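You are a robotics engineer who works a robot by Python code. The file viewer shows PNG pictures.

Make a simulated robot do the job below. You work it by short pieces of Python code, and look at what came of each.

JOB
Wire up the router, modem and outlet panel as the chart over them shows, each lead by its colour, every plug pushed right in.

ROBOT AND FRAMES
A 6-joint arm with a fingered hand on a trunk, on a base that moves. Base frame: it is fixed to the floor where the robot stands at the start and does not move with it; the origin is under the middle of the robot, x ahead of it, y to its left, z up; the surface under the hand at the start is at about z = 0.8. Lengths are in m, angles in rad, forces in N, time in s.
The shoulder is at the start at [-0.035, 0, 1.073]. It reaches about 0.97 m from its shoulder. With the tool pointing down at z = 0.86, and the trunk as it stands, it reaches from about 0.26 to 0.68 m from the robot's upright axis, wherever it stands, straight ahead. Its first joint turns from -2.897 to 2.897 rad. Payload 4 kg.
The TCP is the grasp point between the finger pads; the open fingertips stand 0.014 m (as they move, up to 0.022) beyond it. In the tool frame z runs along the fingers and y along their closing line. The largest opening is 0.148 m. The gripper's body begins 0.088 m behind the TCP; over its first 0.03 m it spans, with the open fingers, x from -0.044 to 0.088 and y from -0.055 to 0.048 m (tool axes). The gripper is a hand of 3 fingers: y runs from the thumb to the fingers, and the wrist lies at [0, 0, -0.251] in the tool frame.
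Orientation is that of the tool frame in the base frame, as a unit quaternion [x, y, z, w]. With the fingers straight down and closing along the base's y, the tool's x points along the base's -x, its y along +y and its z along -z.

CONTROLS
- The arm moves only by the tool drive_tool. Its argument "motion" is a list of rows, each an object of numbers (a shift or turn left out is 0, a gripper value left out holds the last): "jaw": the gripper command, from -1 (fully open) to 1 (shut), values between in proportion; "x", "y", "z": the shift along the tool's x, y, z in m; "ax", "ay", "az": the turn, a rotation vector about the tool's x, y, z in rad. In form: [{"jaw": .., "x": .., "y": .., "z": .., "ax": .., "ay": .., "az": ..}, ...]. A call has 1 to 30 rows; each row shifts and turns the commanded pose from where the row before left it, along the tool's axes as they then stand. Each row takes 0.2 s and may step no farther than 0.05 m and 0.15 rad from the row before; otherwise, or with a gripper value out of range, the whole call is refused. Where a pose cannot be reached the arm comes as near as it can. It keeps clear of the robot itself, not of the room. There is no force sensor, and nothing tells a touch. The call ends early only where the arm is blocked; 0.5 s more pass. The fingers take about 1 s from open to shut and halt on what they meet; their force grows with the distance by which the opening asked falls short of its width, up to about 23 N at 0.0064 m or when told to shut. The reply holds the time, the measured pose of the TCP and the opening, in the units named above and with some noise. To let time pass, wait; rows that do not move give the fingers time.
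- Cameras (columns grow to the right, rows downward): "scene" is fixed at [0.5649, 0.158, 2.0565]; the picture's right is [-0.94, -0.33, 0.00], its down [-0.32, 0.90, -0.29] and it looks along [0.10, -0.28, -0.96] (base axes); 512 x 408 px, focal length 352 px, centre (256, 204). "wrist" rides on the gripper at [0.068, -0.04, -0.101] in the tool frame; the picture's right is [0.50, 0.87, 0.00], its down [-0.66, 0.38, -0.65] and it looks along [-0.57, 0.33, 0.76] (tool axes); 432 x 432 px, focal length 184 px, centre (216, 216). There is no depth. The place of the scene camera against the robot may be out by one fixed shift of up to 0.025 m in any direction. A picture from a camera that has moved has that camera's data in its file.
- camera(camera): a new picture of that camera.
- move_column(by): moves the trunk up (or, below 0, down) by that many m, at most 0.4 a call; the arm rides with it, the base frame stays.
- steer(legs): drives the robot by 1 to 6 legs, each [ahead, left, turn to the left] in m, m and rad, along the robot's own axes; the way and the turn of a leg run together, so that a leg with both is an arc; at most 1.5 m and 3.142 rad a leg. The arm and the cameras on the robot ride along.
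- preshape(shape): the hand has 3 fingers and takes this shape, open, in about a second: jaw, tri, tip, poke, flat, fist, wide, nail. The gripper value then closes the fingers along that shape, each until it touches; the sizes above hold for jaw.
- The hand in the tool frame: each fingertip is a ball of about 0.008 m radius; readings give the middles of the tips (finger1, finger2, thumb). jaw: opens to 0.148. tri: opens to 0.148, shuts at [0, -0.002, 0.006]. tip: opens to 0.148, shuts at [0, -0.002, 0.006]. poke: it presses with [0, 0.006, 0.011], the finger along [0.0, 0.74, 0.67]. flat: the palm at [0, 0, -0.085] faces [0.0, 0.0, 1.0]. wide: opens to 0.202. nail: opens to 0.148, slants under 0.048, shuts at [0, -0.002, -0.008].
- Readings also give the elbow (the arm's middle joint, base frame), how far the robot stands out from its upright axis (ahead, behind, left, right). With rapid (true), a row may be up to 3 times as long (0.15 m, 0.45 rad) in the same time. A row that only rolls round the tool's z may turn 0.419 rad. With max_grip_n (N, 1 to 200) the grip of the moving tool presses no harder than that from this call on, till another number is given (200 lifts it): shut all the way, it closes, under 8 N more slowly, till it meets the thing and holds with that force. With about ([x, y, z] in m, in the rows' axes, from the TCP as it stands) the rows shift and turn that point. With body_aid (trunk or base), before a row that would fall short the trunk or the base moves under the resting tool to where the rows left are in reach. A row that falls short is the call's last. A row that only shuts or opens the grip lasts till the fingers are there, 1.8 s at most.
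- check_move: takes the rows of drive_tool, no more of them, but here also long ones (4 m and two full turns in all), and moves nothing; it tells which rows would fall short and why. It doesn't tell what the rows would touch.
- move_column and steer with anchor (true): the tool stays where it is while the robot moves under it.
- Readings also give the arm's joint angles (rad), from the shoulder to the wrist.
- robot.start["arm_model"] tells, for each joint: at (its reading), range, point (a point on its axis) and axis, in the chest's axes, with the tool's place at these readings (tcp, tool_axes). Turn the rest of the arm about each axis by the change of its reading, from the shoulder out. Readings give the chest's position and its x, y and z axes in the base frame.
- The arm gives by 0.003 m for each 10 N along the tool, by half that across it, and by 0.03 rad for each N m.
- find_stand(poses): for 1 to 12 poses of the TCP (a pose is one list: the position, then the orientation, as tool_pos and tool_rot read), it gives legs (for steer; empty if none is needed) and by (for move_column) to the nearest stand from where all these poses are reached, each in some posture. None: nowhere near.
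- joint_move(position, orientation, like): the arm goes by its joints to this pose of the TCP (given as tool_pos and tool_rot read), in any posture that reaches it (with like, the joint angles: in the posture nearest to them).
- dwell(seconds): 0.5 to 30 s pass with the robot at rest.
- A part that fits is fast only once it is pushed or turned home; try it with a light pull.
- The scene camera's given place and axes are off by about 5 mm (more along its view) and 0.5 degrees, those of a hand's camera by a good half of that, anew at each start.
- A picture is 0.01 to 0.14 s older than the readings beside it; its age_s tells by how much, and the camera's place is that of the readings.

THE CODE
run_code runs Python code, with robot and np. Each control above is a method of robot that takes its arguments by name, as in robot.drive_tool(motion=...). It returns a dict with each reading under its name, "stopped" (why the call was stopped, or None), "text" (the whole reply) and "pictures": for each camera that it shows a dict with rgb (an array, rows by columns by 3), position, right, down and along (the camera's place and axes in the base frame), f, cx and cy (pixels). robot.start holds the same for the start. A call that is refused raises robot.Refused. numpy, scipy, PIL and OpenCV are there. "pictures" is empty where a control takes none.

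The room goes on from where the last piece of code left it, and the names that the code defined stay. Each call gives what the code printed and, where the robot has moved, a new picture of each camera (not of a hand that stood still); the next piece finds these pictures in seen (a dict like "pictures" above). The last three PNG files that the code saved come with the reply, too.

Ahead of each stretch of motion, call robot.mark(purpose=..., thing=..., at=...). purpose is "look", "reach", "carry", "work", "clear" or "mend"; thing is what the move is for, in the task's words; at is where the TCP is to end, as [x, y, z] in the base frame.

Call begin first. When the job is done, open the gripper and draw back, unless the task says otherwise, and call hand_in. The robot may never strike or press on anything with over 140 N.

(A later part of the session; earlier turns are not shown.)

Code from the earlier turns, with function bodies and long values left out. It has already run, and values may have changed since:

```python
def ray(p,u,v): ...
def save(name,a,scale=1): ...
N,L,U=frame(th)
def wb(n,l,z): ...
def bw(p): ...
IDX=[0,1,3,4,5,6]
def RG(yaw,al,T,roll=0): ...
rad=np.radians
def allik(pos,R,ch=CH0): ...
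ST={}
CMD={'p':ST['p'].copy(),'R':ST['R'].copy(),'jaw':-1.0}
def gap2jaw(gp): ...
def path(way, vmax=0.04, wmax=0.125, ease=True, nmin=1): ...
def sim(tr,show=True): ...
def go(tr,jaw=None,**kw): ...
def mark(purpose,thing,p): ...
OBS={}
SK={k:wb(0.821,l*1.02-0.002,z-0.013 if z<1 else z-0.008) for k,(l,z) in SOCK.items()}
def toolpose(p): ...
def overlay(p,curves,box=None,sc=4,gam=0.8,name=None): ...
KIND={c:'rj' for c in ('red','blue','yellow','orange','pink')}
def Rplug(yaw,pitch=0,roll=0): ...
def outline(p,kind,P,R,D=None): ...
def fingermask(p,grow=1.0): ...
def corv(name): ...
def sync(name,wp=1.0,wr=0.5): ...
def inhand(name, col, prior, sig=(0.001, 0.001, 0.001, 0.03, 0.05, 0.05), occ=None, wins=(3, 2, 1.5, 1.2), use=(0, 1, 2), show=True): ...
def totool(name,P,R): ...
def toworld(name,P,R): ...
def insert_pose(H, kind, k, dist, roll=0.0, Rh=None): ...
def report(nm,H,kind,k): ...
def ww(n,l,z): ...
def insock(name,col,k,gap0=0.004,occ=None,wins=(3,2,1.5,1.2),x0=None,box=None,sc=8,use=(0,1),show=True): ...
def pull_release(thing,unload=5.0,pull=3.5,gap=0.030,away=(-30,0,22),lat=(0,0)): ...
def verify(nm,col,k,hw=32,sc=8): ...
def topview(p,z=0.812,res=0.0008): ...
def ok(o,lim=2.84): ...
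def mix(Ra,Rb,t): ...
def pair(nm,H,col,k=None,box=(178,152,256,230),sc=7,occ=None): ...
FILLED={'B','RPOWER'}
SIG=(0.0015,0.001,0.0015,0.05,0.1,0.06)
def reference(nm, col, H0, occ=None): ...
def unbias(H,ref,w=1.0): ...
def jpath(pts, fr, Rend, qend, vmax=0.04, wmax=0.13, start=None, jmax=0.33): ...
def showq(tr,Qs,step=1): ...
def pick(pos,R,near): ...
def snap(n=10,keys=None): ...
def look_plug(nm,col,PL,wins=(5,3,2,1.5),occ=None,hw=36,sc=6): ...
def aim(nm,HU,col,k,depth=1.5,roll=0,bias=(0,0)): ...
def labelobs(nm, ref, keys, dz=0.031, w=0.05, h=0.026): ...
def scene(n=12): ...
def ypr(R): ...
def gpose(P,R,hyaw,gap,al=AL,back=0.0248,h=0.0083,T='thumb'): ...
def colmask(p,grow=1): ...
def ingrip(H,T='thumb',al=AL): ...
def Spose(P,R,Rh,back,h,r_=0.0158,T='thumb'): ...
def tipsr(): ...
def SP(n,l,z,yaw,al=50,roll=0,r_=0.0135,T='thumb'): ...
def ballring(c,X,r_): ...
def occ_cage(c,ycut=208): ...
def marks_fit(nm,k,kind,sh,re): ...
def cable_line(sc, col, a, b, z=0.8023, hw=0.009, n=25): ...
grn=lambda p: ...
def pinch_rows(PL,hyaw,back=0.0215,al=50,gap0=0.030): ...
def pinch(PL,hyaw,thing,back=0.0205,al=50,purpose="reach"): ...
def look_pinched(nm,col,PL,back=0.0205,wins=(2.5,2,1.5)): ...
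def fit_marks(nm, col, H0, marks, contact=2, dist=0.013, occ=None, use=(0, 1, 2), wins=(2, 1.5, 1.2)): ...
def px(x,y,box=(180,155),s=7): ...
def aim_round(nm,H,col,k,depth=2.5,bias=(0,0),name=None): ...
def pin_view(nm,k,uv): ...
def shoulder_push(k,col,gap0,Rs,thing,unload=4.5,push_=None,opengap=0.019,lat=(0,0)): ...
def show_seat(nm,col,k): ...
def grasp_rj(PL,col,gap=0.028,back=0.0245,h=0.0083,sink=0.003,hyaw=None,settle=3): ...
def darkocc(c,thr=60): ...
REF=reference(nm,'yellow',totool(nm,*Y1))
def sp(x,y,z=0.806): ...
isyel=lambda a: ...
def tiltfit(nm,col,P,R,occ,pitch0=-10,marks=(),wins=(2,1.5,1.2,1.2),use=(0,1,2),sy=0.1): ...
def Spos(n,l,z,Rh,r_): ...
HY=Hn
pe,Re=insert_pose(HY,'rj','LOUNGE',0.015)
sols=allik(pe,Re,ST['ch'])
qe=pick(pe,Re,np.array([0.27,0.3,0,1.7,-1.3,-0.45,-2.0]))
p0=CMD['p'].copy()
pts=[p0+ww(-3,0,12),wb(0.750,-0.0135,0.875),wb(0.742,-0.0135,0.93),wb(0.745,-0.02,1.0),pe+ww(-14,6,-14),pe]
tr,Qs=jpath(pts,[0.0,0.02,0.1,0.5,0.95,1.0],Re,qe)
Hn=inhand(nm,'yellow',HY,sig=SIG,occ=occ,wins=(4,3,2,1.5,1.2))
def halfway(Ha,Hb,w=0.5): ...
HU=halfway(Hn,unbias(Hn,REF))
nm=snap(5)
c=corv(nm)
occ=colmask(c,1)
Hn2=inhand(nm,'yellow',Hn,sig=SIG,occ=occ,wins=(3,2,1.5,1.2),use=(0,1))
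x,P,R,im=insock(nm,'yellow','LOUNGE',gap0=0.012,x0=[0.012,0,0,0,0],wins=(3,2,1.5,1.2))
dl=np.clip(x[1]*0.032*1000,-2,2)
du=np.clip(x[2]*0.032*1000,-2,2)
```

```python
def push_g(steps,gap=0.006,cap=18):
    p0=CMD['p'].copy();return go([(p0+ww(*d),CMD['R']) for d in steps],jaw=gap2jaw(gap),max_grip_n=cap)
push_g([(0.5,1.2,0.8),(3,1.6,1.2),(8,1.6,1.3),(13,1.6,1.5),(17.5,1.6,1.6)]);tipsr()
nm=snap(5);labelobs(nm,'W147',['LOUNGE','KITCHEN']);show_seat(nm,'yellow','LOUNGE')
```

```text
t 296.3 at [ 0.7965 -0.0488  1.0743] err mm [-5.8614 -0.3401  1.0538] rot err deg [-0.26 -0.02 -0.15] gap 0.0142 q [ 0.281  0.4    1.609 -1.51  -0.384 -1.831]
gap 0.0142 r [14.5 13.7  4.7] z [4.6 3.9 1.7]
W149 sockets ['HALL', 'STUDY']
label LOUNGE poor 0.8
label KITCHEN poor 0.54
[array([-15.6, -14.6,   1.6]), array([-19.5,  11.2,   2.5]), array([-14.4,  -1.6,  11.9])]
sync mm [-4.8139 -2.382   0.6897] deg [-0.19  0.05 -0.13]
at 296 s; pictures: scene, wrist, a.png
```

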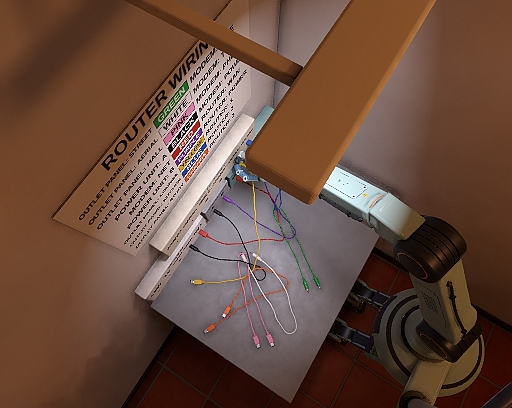

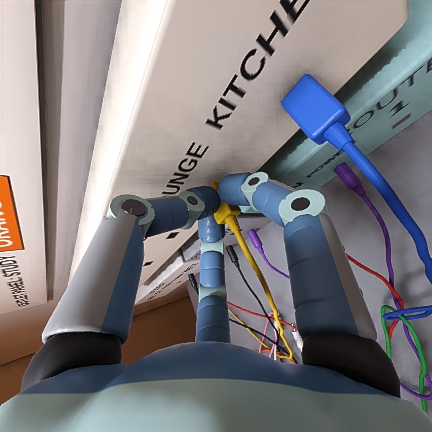

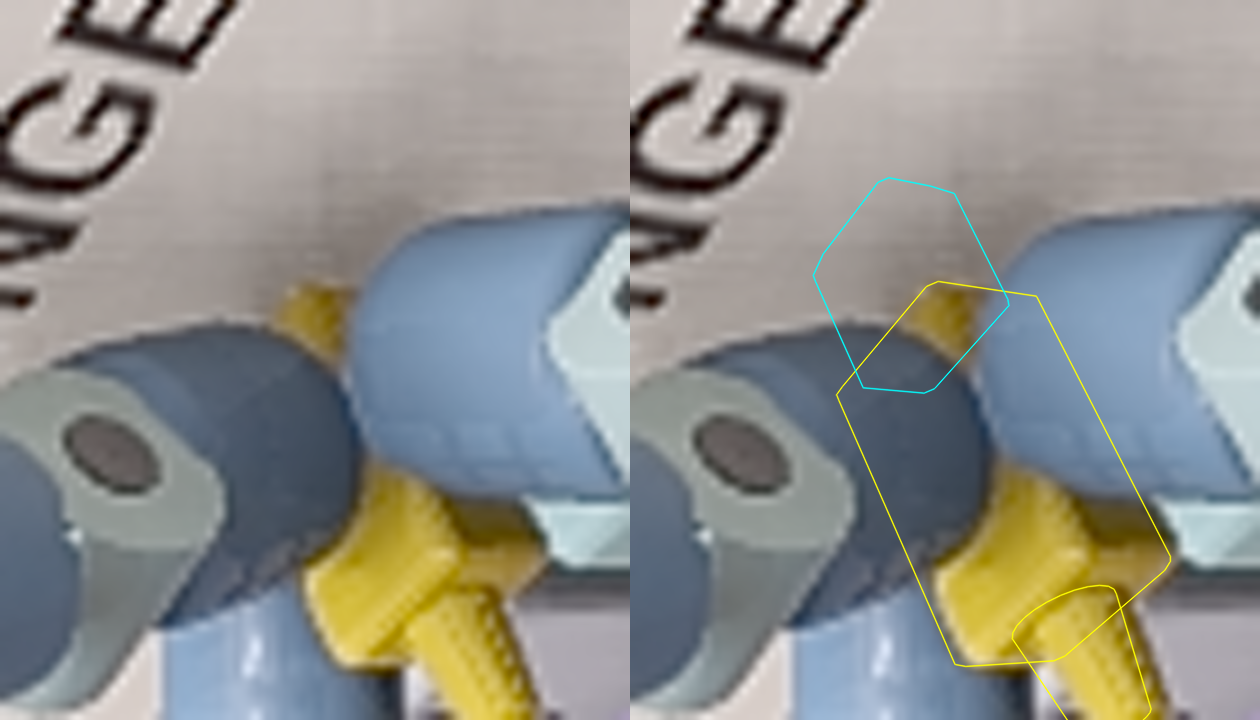

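```python
pull_release("yellow lead's plug",4.5,3.0,gap=0.030,away=(-30,6,22),lat=(0.5,0))
nm=snap(5)
x,P,R,im=insock(nm,'yellow','LOUNGE',gap0=0.0);save('a.png',verify(nm,'yellow','LOUNGE'))
FILLED.add('LOUNGE')
sc=scene(8);save('b.png',topview(sc,0.806))
```

```text
t 297.1 at [ 0.7964 -0.0496  1.0744] err mm [ 1.5063 -1.5283  1.1538] rot err deg [-0.13 -0.1  -0.18] gap 0.0141 q [ 0.283  0.391  1.628 -1.478 -0.386 -1.864]
t 298.8 at [ 0.7659 -0.042   1.0947] err mm [ 1.0907  0.3066 -0.5462] rot err deg [-0.18 -0.07 -0.1 ] gap 0.0316 q [ 0.288  0.293  1.726 -1.48  -0.393 -1.866]
W150 sockets ['HALL', 'STUDY']
W150 LOUNGE gap mm 1.08 +- 0.35 yaw,pitch up [ 0.2 -0.8] [1.  1.5] off [0.08 0.19] n 78 rms 0.19
at 299 s; pictures: scene, wrist, a.png, b.png
```

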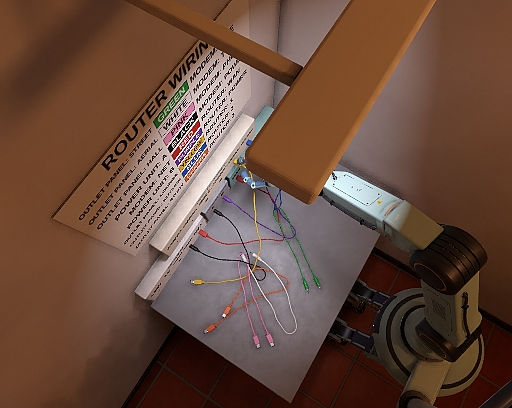

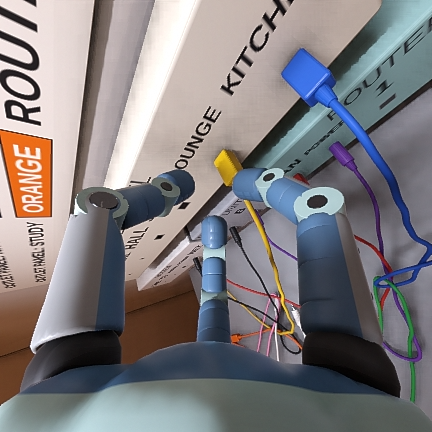

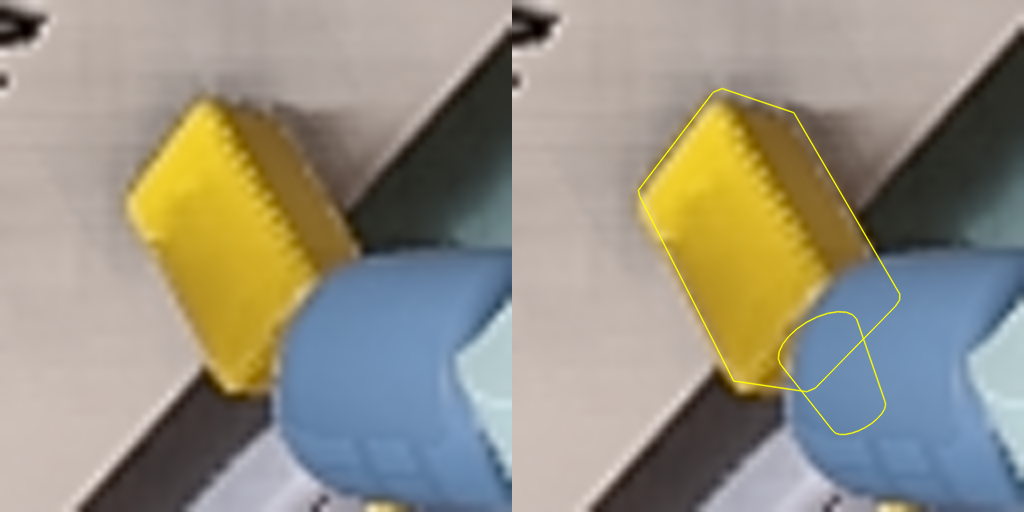

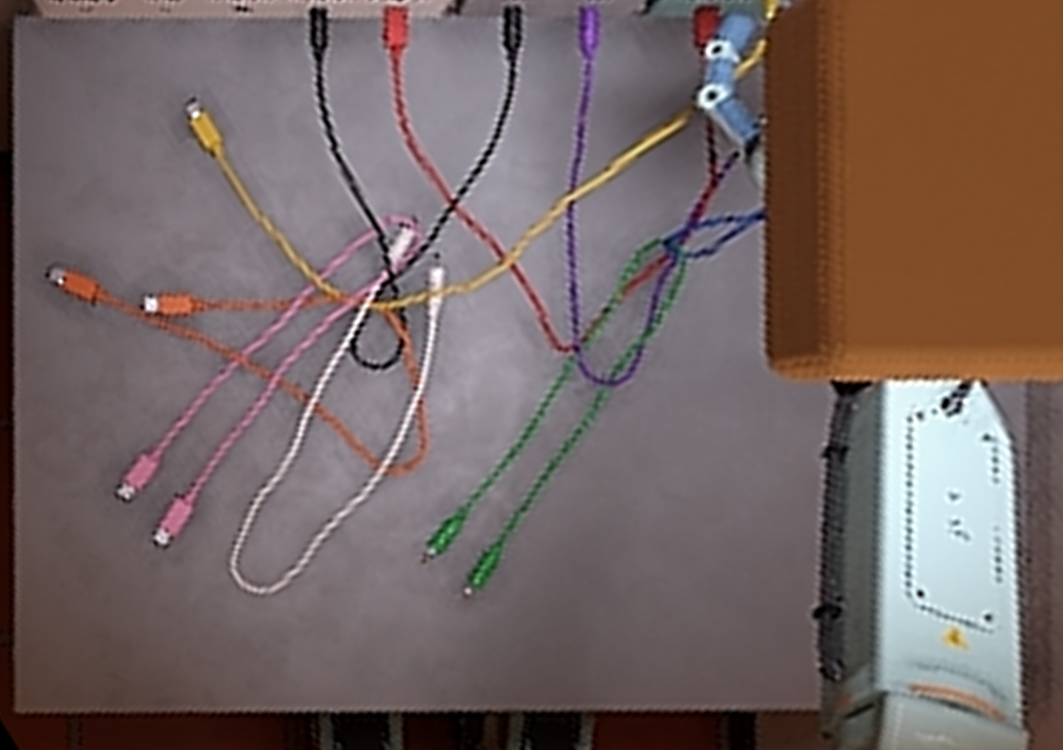

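```python
c=corv(nm)
for k in ['W147','W149','W150']:
    insock(k,'blue','KITCHEN',gap0=0.0,occ=fingermask(corv(k)),show=False)
save('a.png',np.hstack([overlay(corv('W150'),[],(215,275,325,370),6,gam=0.7),overlay(corv('W147'),[],(215,275,325,370),6,gam=0.7)]))
save('b.png',overlay(sc,[],(195,235,305,340),9,gam=0.8))
```

```text
W147 KITCHEN gap mm 2.62 +- 0.22 yaw,pitch up [-0.2 -3. ] [0.1 0.4] off [-0.05  1.1 ] n 184 rms 0.24
W149 KITCHEN gap mm 2.04 +- 0.12 yaw,pitch up [ 0.  -7.6] [0.1 0.5] off [0.05 0.44] n 220 rms 0.26
W150 KITCHEN gap mm 1.78 +- 0.26 yaw,pitch up [-0.3 -3.1] [0.1 0.7] off [0.83 1.18] n 172 rms 0.26
at 299 s; pictures: a.png, b.png
```

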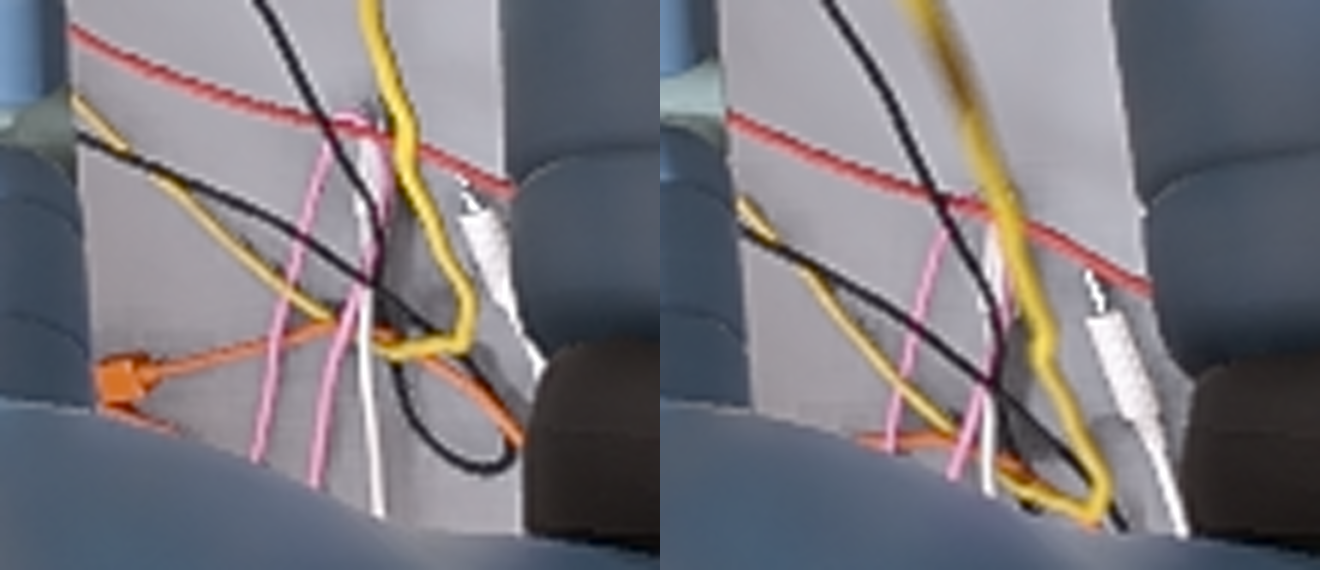

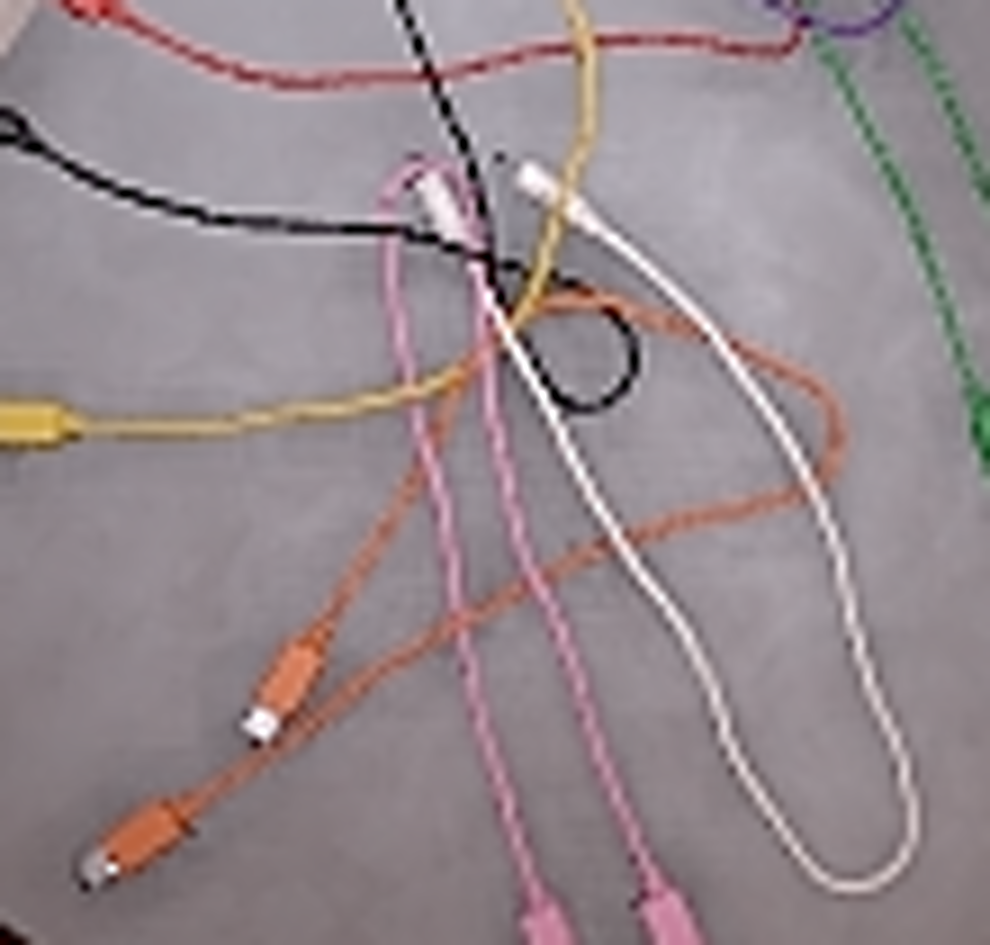

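```python
ims=[]
for k in ['W66','W67','W142','W144','W148','W150']:
    try:
        x,P,R,im=insock(k,'blue','KITCHEN',gap0=0.0,occ=fingermask(corv(k)),show=False)
    except Exception as e: print(k,e)
for k in ['W67','W144','W149']:
    ims.append(verify(k,'blue','KITCHEN',hw=44,sc=5)[:,440:])
save('a.png',np.hstack(ims));print({k:bw(SK[k]).round(4) for k in ['STREET','AERIAL','HALL','STUDY','LOUNGE','KITCHEN']})
print([a for a,b in OBS if b=='KITCHEN'],[a for a,b in OBS if b=='LOUNGE'])
```

```text
W66 KITCHEN gap mm 0.54 +- 0.63 yaw,pitch up [0.4 1.1] [2.8 5.2] off [-0.07 -0.05] n 16 rms 0.19
W67 KITCHEN gap mm 0.07 +- 0.37 yaw,pitch up [-1.8  2.6] [1.  1.8] off [0.06 0.01] n 61 rms 0.15
W142 KITCHEN gap mm 2.28 +- 0.3 yaw,pitch up [-0.3 -7.3] [0.2 0.4] off [0.18 0.64] n 162 rms 0.26
W144 KITCHEN gap mm 2.16 +- 0.17 yaw,pitch up [-0.3 -7. ] [0.1 0.5] off [0.06 0.9 ] n 193 rms 0.26
W148 KITCHEN gap mm 2.61 +- 0.16 yaw,pitch up [ 0.  -4.1] [0.1 0.5] off [-0.33  1.21] n 204 rms 0.25
W150 KITCHEN gap mm 1.78 +- 0.26 yaw,pitch up [-0.3 -3.1] [0.1 0.7] off [0.83 1.18] n 172 rms 0.26
{'STREET': array([0.8135, 0.2514, 1.0651]), 'AERIAL': array([0.8141, 0.1761, 1.0651]), 'HALL': array([0.8147, 0.1009, 1.0651]), 'STUDY': array([0.8153, 0.026 , 1.0651]), 'LOUNGE': array([ 0.8159, -0.0491,  1.0651]), 'KITCHEN': array([ 0.8165, -0.1241,  1.0651])}
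['W1', 'W45', 'W46', 'W47', 'W48', 'W63'] ['W1', 'W58', 'W66', 'W67', 'W142', 'W143', 'W144', 'W147']
at 299 s; pictures: a.png
```

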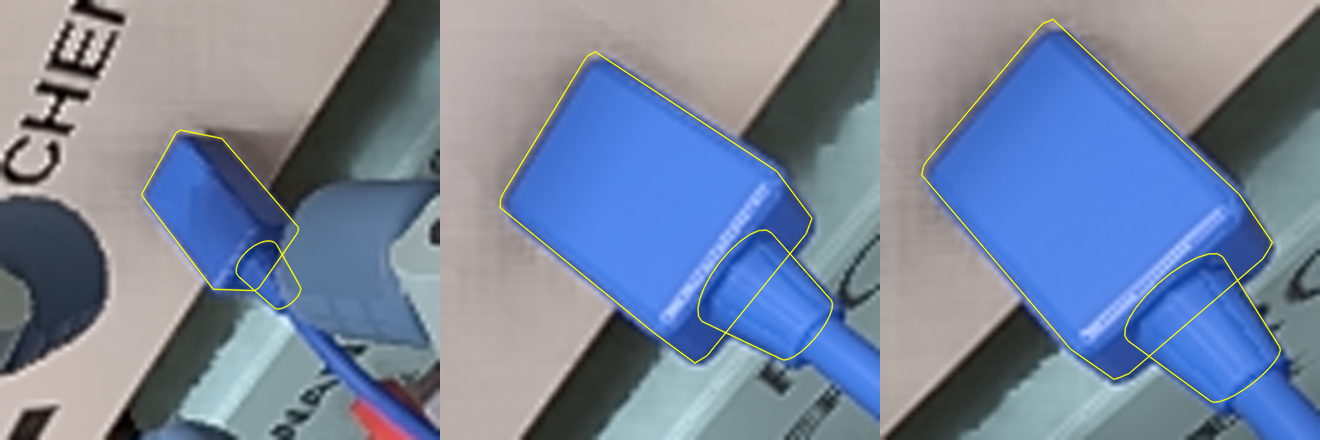

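```python
sync(nm)
m,u=cable_line(sc,lambda p:0.5*(p[:,0]+p[:,1])-p[:,2],(0.730,0.3085),(0.757,0.323),z=0.8064,hw=0.016,n=8)
Y2=(wb(0.758,0.3245,0.8062),Rplug(rad(28)))
pg,Rg=gpose(*Y2,28,0.028,back=0.0215);ph=pg+ww(1,-6,26)
qe=pick(ph,Rg,np.array([-0.3,0.8,0,1.6,-0.6,-0.45,-2.6]));print(qe[IDX])
pts=[wb(0.725,0.0,1.10),wb(0.70,0.15,1.07),wb(0.712,0.295,0.97),wb(0.728,0.318,0.895),ph]
tr,Qs=jpath(pts,[0.08,0.45,0.9,0.98,1.0],Rg,qe)
showq(tr,Qs);print(ok(sim(tr,False)))
```

```text
sync mm [ 1.3694 -0.3908 -1.2343] deg [-0.18 -0.11 -0.09]
centre [0.7441 0.3146] yaw 29.2 rms mm 0.23
[-0.3036  0.7274  1.6926 -0.3573 -0.3184 -2.96  ]
[ 0.28  0.25  1.79 -1.46 -0.39 -1.89] [ 0.749 -0.03   1.097] wrist [ 0.54 -0.06  1.23] z [ 0.84  0.14 -0.53]
[ 0.24  0.18  1.88 -1.39 -0.39 -1.95] [ 0.725 -0.     1.1  ] wrist [ 0.52 -0.04  1.23] z [ 0.83  0.16 -0.53]
[ 0.18  0.16  1.93 -1.3  -0.38 -2.04] [0.717 0.038 1.097] wrist [ 0.51 -0.01  1.23] z [ 0.83  0.21 -0.52]
[ 0.11  0.15  1.97 -1.2  -0.38 -2.14] [0.711 0.076 1.09 ] wrist [0.5  0.01 1.22] z [ 0.82  0.25 -0.52]
[ 0.04  0.15  1.99 -1.09 -0.37 -2.25] [0.705 0.113 1.081] wrist [0.5  0.04 1.21] z [ 0.81  0.28 -0.51]
[-0.03  0.17  2.01 -0.98 -0.36 -2.36] [0.7  0.15 1.07] wrist [0.5  0.07 1.2 ] z [ 0.8   0.32 -0.51]
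[-0.1   0.2   2.01 -0.86 -0.35 -2.47] [0.698 0.186 1.056] wrist [0.5  0.1  1.19] z [ 0.78  0.35 -0.52]
[-0.16  0.25  1.99 -0.74 -0.34 -2.59] [0.699 0.221 1.037] wrist [0.51 0.13 1.17] z [ 0.76  0.37 -0.53]
[-0.22  0.31  1.96 -0.62 -0.34 -2.7 ] [0.702 0.253 1.016] wrist [0.51 0.16 1.15] z [ 0.75  0.39 -0.54]
[-0.27  0.38  1.92 -0.52 -0.33 -2.8 ] [0.708 0.282 0.989] wrist [0.52 0.18 1.13] z [ 0.73  0.4  -0.55]
[-0.3   0.47  1.87 -0.45 -0.32 -2.87] [0.715 0.301 0.957] wrist [0.54 0.2  1.1 ] z [ 0.72  0.4  -0.58]
[-0.32  0.56  1.81 -0.4  -0.32 -2.92] [0.722 0.314 0.92 ] wrist [0.55 0.22 1.07] z [ 0.7   0.39 -0.6 ]
[-0.32  0.64  1.75 -0.37 -0.32 -2.95] [0.731 0.318 0.883] wrist [0.56 0.22 1.04] z [ 0.68  0.38 -0.62]
[-0.31  0.7   1.71 -0.36 -0.32 -2.96] [0.739 0.313 0.857] wrist [0.57 0.22 1.02] z [ 0.68  0.37 -0.64]
[-0.3   0.73  1.69 -0.36 -0.32 -2.96] [0.742 0.31  0.846] wrist [0.57 0.22 1.01] z [ 0.68  0.36 -0.64]
True
at 299 s; pictures: none, as the robot has not moved
```

```python
Y2=(wb(0.7565,0.3215,0.8062),Rplug(rad(29)))
pg,Rg=gpose(*Y2,30,0.028,back=0.0215);ph=pg+ww(3,-7,26)
qe=pick(ph,Rg,np.array([-0.3,0.8,0,1.6,-0.6,-0.45,-2.6]))
pts=[wb(0.725,0.0,1.10),wb(0.70,0.15,1.07),wb(0.712,0.292,0.97),wb(0.728,0.314,0.895),ph]
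tr,Qs=jpath(pts,[0.08,0.45,0.9,0.98,1.0],Rg,qe)
if ok(sim(tr,False)):
    mark("reach","yellow lead's second plug",pg)
    go(tr,jaw=gap2jaw(0.028),max_grip_n=200)
    nm=snap(6);save('b.png',corv(nm)['rgb'],2)
    Y2=look_plug(nm,'yellow',Y2,wins=(8,6,4,3,2,1.5));sync(nm)
```

```text
t 302.4 at [0.7413 0.3053 0.8488] err mm [-1.6366 -0.0788  2.4028] rot err deg [0.18 0.25 0.25] gap 0.0275 q [-0.283  0.716  1.698 -0.515 -0.323 -2.843]
W151 sockets ['LINE', 'TV']
yellow front [0.7581 0.3236 0.8062] yaw 29.6 table 0.8 {} rms px 0.19 [83]
sync mm [-1.3816 -1.3138  2.3723] deg [0.1  0.29 0.2 ]
at 302 s; pictures: scene, wrist, b.png, a.png
```

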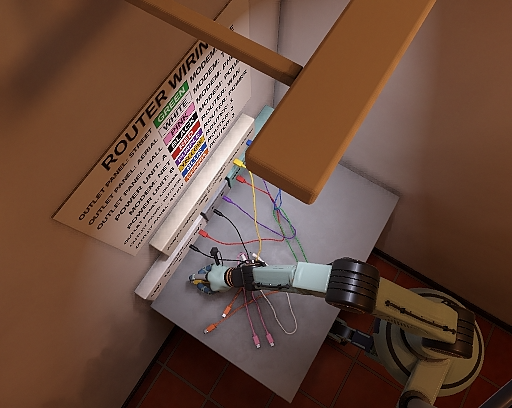

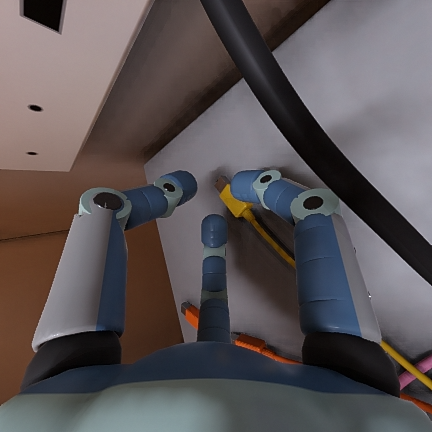

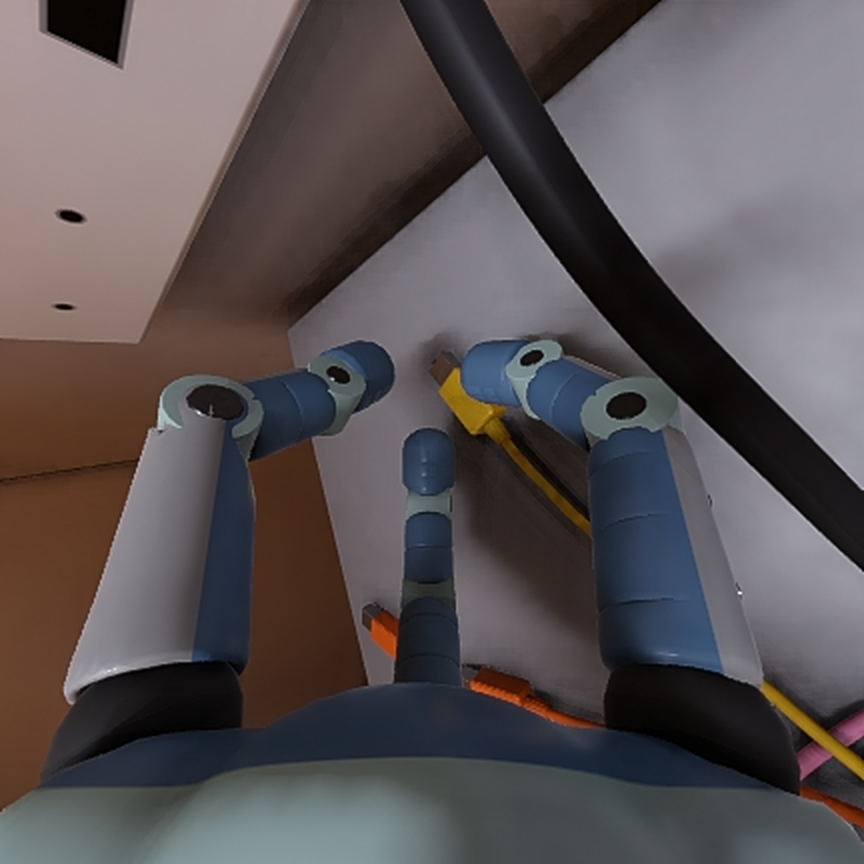

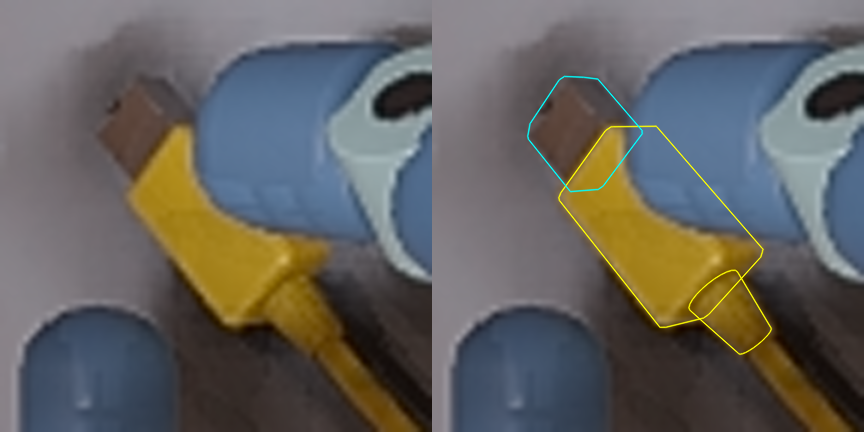

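```python
def grasp_rj2(PL,col,thing,back=0.0215,hyaw=None,al=50,purpose="reach",T='thumb'):
    yaw=ypr(PL[1])[0] if hyaw is None else hyaw
    Rh=RG(rad(yaw),rad(al),T);p1=Spose(*PL,Rh,back,0.0103,0.0178,T);p2=Spose(*PL,Rh,back,0.0082,0.0178,T)
    d=CMD['p']-p1;dz=d[2];d[2]=0;comp=d/max(np.linalg.norm(d),0.004)*0.0008;p1=p1+comp;p2=p2+comp
    tr=([(p1+d*0.25+U*0.020,mix(CMD['R'],Rh,0.8))] if dz>0.032 else [])+[(p1+U*0.010,Rh),(p1+U*0.002,Rh)];n=len(tr)
    tr+=[(p1,Rh),(p2,Rh),(p2,Rh),(p2,Rh)]
    if not ok(sim(tr,False)): return False
    mark(purpose,thing,p2);go(tr,jaw=[None]*n+[gap2jaw(0.0205),None,gap2jaw(0.0115),None],max_grip_n=8);tipsr();return True
def look_held(nm,col,PL,occ=None):
    global REF
    c=corv(nm);REF=reference(nm,col,totool(nm,*PL),occ);ingrip(REF['flat']);ingrip(REF['free']);box=(180,155,260,235)
    save('a.png',np.hstack([overlay(c,outline(c,KIND[col],*toworld(nm,*REF['free'])),box,7,gam=0.6),overlay(c,outline(c,KIND[col],*toworld(nm,*REF['flat'])),box,7,gam=0.6)]))
grasp_rj2(Y2,'yellow',"yellow lead's second plug")
nm=snap(6);tipsr();look_held(nm,'yellow',Y2)
```

```text
t 304.5 at [0.7408 0.3151 0.818 ] err mm [ 0.2476  2.3286 -0.746 ] rot err deg [0.05 0.24 0.14] gap 0.0116 q [-0.298  0.784  1.674 -0.401 -0.356 -2.941]
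gap 0.0116 r [16.1 15.7 13.8] z [7.2 7.6 6.9]
W152 sockets []
gap 0.0116 r [16.1 15.7 13.8] z [7.2 7.6 6.9]
yellow front [0.7593 0.3251 0.8062] yaw 31.2 table 0.8 {} rms px 0.25 [111]
in hand: shift mm [-0.42 -0.68  0.94] roll,pitchdown,yaw deg [0.  2.9 1.4] n 111 rms px 0.24
plug vs hand: yaw,pitch up,roll [ 1.5  0.2 -0.2]  S in plug frame mm [-23.1  -0.7   2.4]  tips [[-22.0, -15.0, 2.0], [-20.3, 13.4, 2.6], [-8.1, -1.3, 18.5]]
plug vs hand: yaw,pitch up,roll [ 2.9 -2.7 -0.1]  S in plug frame mm [-22.8   0.    1.3]  tips [[-21.9, -14.3, 1.0], [-19.6, 14.1, 1.6], [-8.6, -0.9, 18.2]]
at 305 s; pictures: scene, wrist, a.png
```

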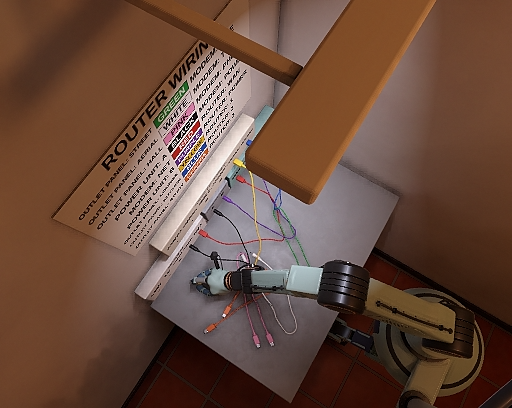

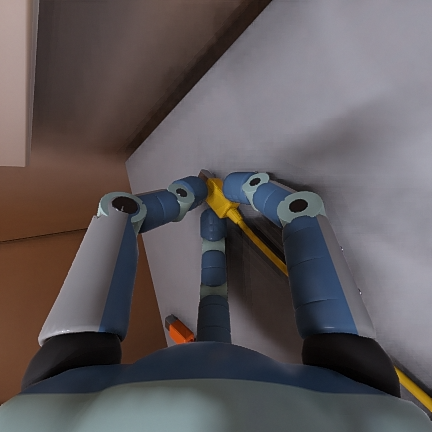

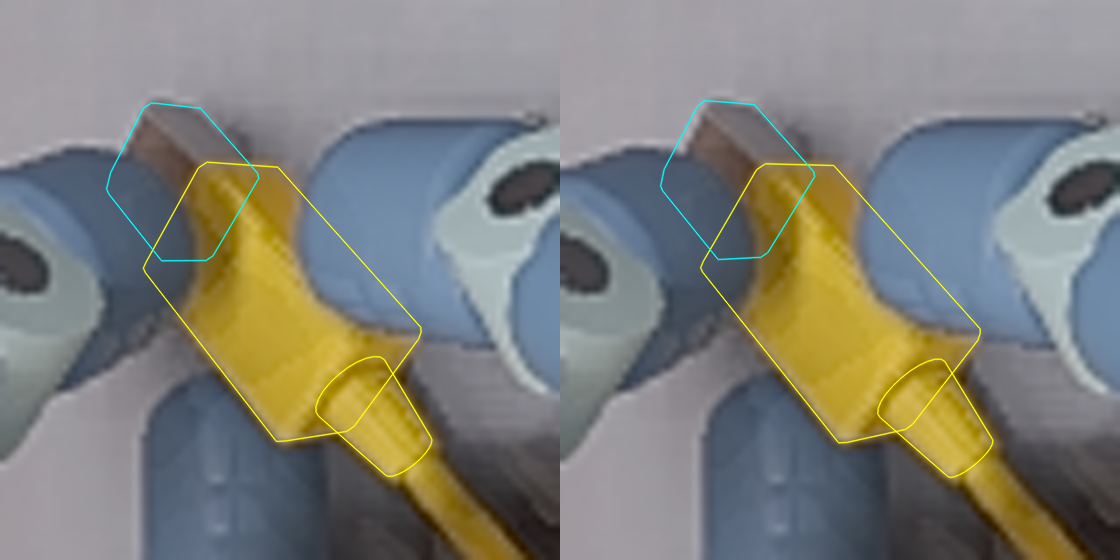

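```python
sync(nm);HY=REF['flat'];p0,R0=CMD['p'].copy(),CMD['R'].copy()
pm,Rm=SP(0.745,0.300,1.03,30,52)
way=[(p0+ww(0,3,30),R0),SP(0.742,0.322,0.92,30,50),(pm,Rm)]
tr=[(p0+U*0.004,R0),(p0+U*0.009,R0),(p0+U*0.014,R0)];sv=CMD['p'].copy();CMD['p']=tr[-1][0];tr+=path(way,vmax=0.04);CMD['p']=sv
if ok(sim(tr,True)):
    mark("carry","yellow lead's second plug to socket 1",insert_pose(HY,'rj','1',0.015)[0])
    go(tr,jaw=[None,gap2jaw(0.0080)]+[None]*(len(tr)-2),max_grip_n=8);tipsr()
    nm=snap(4);c=corv(nm);save('b.png',c['rgb'],2)
    Hn=inhand(nm,'yellow',REF['free'],sig=SIG,occ=colmask(c,1),wins=(4,3,2,1.5,1.2));ingrip(unbias(Hn,REF))
    sc=scene(4);save('a.png',topview(sc,0.83))
```

```text
sync mm [ 0.1507  0.0161 -0.1363] deg [0.07 0.26 0.12]
[[-0.3   0.78  1.68 -0.41 -0.35 -2.94  0.    0.74  0.31  0.82  0.57  0.22  0.98]
 [-0.3   0.77  1.68 -0.41 -0.35 -2.93  0.    0.74  0.31  0.83  0.57  0.22  0.99]
 [-0.3   0.76  1.68 -0.42 -0.34 -2.92  0.    0.74  0.31  0.83  0.57  0.22  0.99]
 [-0.31  0.72  1.69 -0.44 -0.31 -2.89  0.    0.74  0.32  0.85  0.57  0.22  1.01]
 [-0.32  0.64  1.69 -0.53 -0.25 -2.79  0.    0.74  0.32  0.89  0.57  0.22  1.05]
 [-0.32  0.58  1.69 -0.71 -0.19 -2.61  0.    0.74  0.32  0.93  0.58  0.23  1.09]
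 [-0.32  0.51  1.69 -0.96 -0.15 -2.36  0.    0.74  0.32  0.97  0.57  0.22  1.12]
 [-0.31  0.45  1.68 -1.36 -0.14 -1.96  0.    0.74  0.31  1.    0.57  0.21  1.16]
 [-0.29  0.41  1.68 -1.65 -0.15 -1.67  0.    0.74  0.3   1.03  0.57  0.21  1.18]
 [-0.29  0.39  1.67 -1.76 -0.16 -1.56  0.    0.74  0.3   1.04  0.57  0.2   1.19]]
t 307.3 at [0.7457 0.3019 1.0398] err mm [1.0806 2.1094 0.9101] rot err deg [ 0.11  0.17 -0.37] gap 0.0098 q [-0.291  0.389  1.667 -1.812 -0.154 -1.506]
gap 0.0098 r [12.9 13.4  8.3] z [5.8 6.6 3.8]
W153 sockets ['STREET']
in hand: shift mm [1.55 0.69 1.89] roll,pitchdown,yaw deg [-1.  -6.1 -3. ] n 108 rms px 0.28
plug vs hand: yaw,pitch up,roll [-1.4  6.4 -1.1]  S in plug frame mm [-24.7  -1.7   1.1]  tips [[-21.3, -14.0, 3.8], [-21.5, 11.0, 3.5], [-14.1, -2.2, 13.9]]
at 308 s; pictures: scene, wrist, b.png, a.png
```

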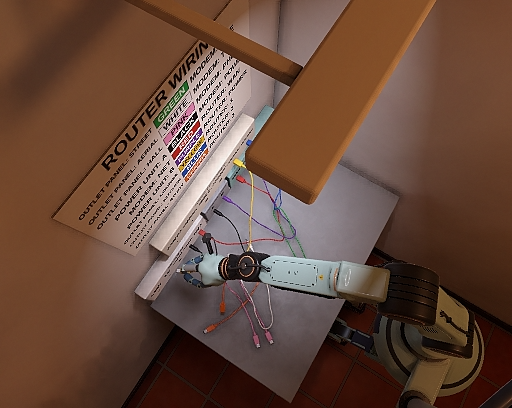

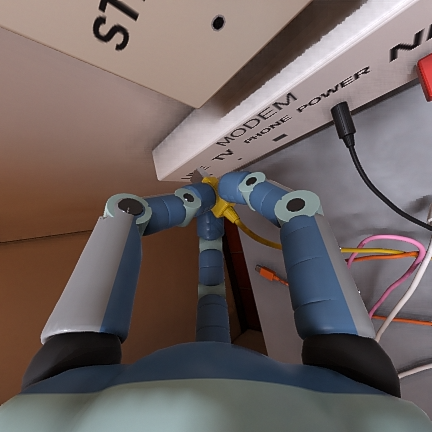

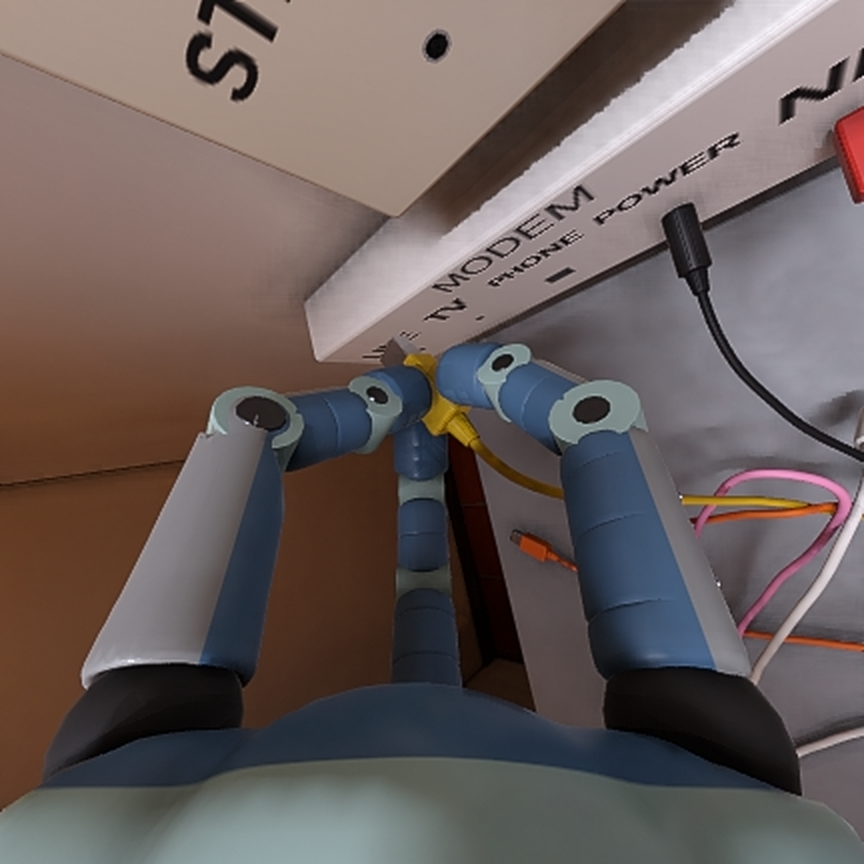

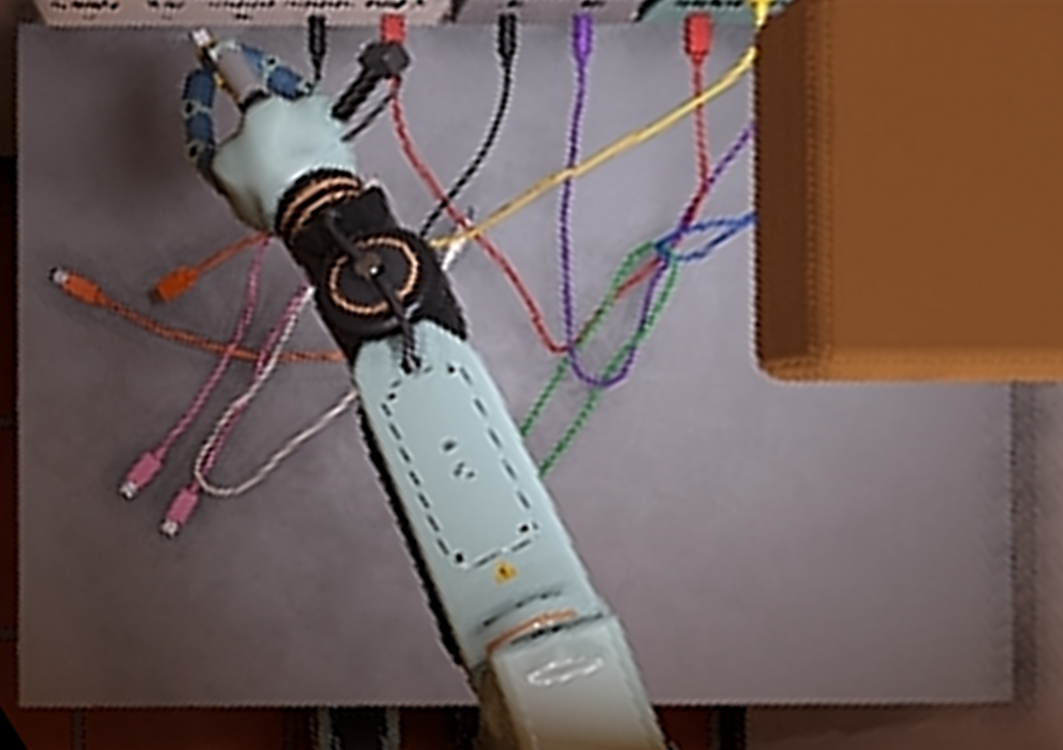

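```python
sync(nm);HY=unbias(Hn,REF)
pm,Rm=SP(0.725,0.165,1.205,12,70)
sols=allik(pm,Rm,ST['ch']);print([q[IDX].round(2).tolist() for q in sols])
qe=pick(pm,Rm,ST['q'])
tr,Qs=jpath([wb(0.74,0.275,1.13),pm],[0.45,1.0],Rm,qe);showq(tr,Qs)
if ok(sim(tr,False)):
    go(tr);tipsr()
    nm=snap(4);c=corv(nm);save('b.png',c['rgb'],2)
    Hn=inhand(nm,'yellow',Hn,sig=SIG,occ=colmask(c,1),wins=(4,3,2,1.5,1.2));ingrip(unbias(Hn,REF))
    sc=scene(4);save('a.png',topview(sc,0.83))
```

```text
sync mm [ 0.9835  0.7158 -0.5647] deg [ 0.07  0.12 -0.34]
[[-0.15, 0.02, 1.89, -0.31, -0.17, -2.88], [-0.15, 0.02, 1.89, 2.83, 0.17, 0.26]]
[-0.29  0.36  1.69 -1.64 -0.16 -1.67] [0.745 0.299 1.058] wrist [0.57 0.2  1.21] z [ 0.71  0.4  -0.59]
[-0.28  0.3   1.72 -1.4  -0.16 -1.89] [0.743 0.29  1.094] wrist [0.56 0.19 1.23] z [ 0.75  0.4  -0.53]
[-0.27  0.23  1.75 -1.14 -0.16 -2.13] [0.74  0.276 1.127] wrist [0.54 0.18 1.25] z [ 0.79  0.39 -0.48]
[-0.25  0.17  1.79 -0.88 -0.16 -2.36] [0.736 0.256 1.157] wrist [0.53 0.17 1.26] z [ 0.83  0.36 -0.43]
[-0.22  0.12  1.83 -0.67 -0.16 -2.55] [0.732 0.229 1.181] wrist [0.51 0.15 1.28] z [ 0.87  0.31 -0.39]
[-0.19  0.06  1.86 -0.48 -0.17 -2.73] [0.727 0.198 1.199] wrist [0.5  0.13 1.29] z [ 0.9   0.26 -0.36]
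[-0.16  0.03  1.88 -0.36 -0.17 -2.83] [0.724 0.175 1.21 ] wrist [0.49 0.12 1.3 ] z [ 0.91  0.21 -0.35]
[-0.15  0.02  1.89 -0.31 -0.17 -2.88] [0.722 0.164 1.213] wrist [0.49 0.12 1.3 ] z [ 0.92  0.2  -0.34]
t 310.4 at [0.7207 0.1666 1.2141] err mm [-1.2311  2.2534  0.7734] rot err deg [-0.23 -0.13  0.13] gap 0.0103 q [-0.15   0.016  1.892 -0.305 -0.162 -2.89 ]
gap 0.0103 r [12.9 13.4  7. ] z [5.8 6.6 3.4]
W154 sockets ['AERIAL', 'HALL']
in hand: shift mm [-0.16 -0.57 -0.09] roll,pitchdown,yaw deg [ 0.7 -1.8  1.4] n 100 rms px 0.27
plug vs hand: yaw,pitch up,roll [-0.   8.1 -0.5]  S in plug frame mm [-24.6  -1.    1.3]  tips [[-21.3, -13.3, 4.1], [-21.0, 11.7, 3.5], [-14.8, -1.5, 13.2]]
at 314 s; pictures: scene, wrist, b.png, a.png
```

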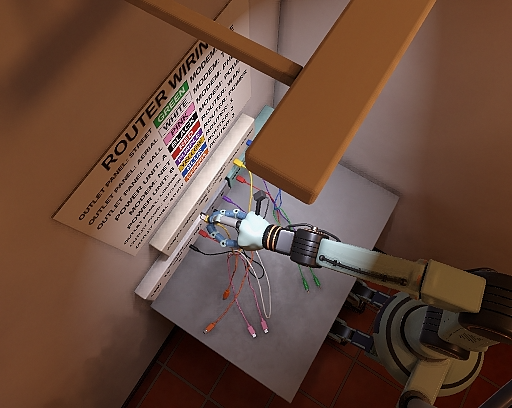

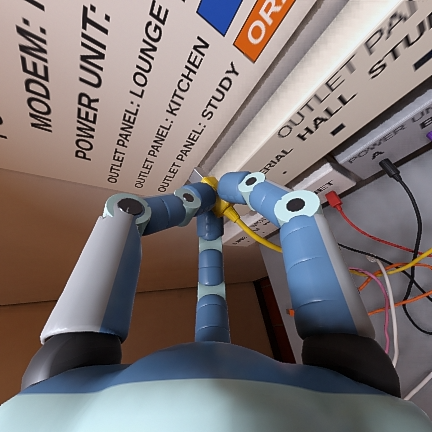

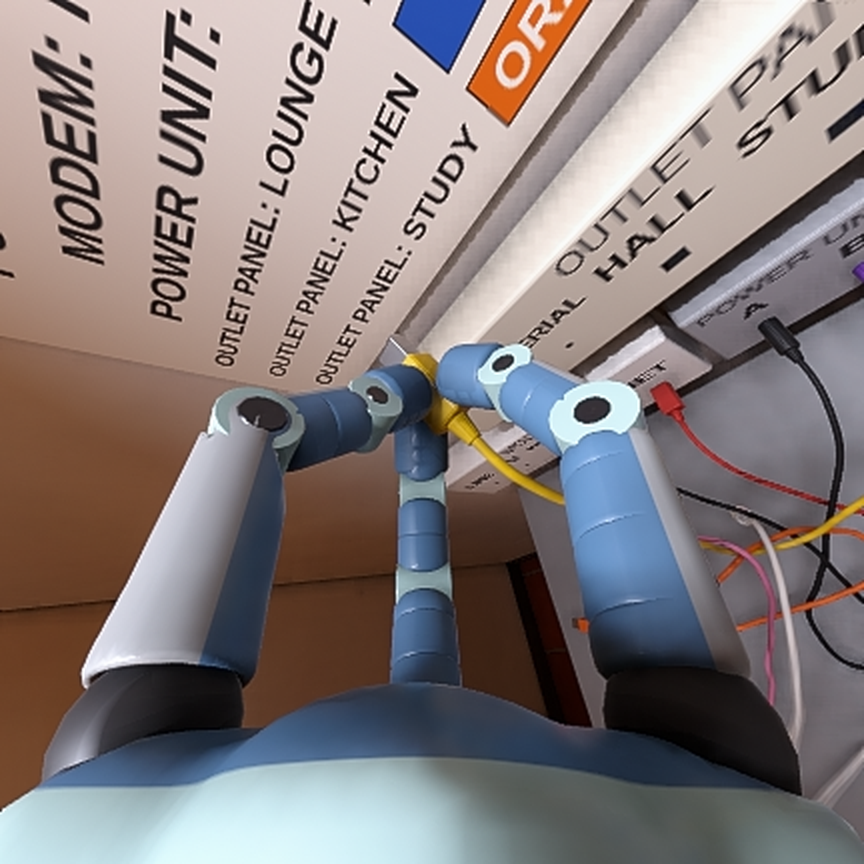

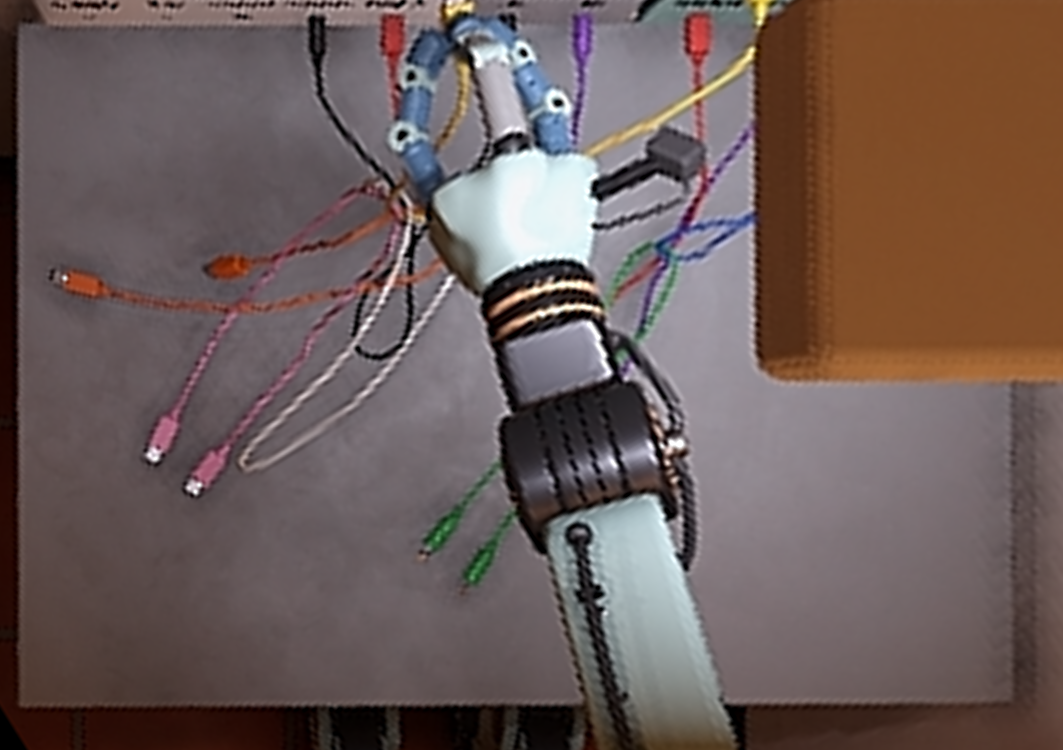

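```python
pt,Rt=toolpose(c['raw'])
def on_tool_plane(c,uv,n,d):
    pt,Rt=toolpose(c['raw']);o,dr=ray(c,*uv);o=Rt.T@(o-pt);dr=Rt.T@dr;t=(d-o@n)/(dr@n);return o+dr*t
KN=[on_tool_plane(c,uv,np.array([1.,0,0]),d) for uv,d in [((131.5,206.5),0.0105),((188,197),0.009)]]
print([k*1000 for k in KN],np.array(ST['tips'])*1000)
HY=unbias(Hn,REF)
for k in KN: k2=k.copy();k2[0]=0;print('in plug frame',((k2-HY[0])@HY[1]*1000).round(1))
f1n=np.array([0.5,-0.866,0]);KF=[on_tool_plane(c,uv,f1n,d) for uv,d in [((295.5,205),0.0105),((251.5,180.5),0.009)]]
print([(k-f1n*(k@f1n))*1000 for k in KF])
```

```text
[array([ 10.5   , -44.7422, -40.2315]), array([  9.    , -22.4843, -15.7387])] [[ 12.3   3.9   5.8]
 [-12.7   4.2   6.6]
 [  0.4  -7.    3.4]]
in plug frame [-15.8  -1.6  70.9]
in plug frame [-16.   -1.3  37.8]
[array([ 37.9517,  21.9115, -38.7019]), array([25.4395, 14.6875, -4.0085])]
at 314 s; pictures: none, as the robot has not moved
```

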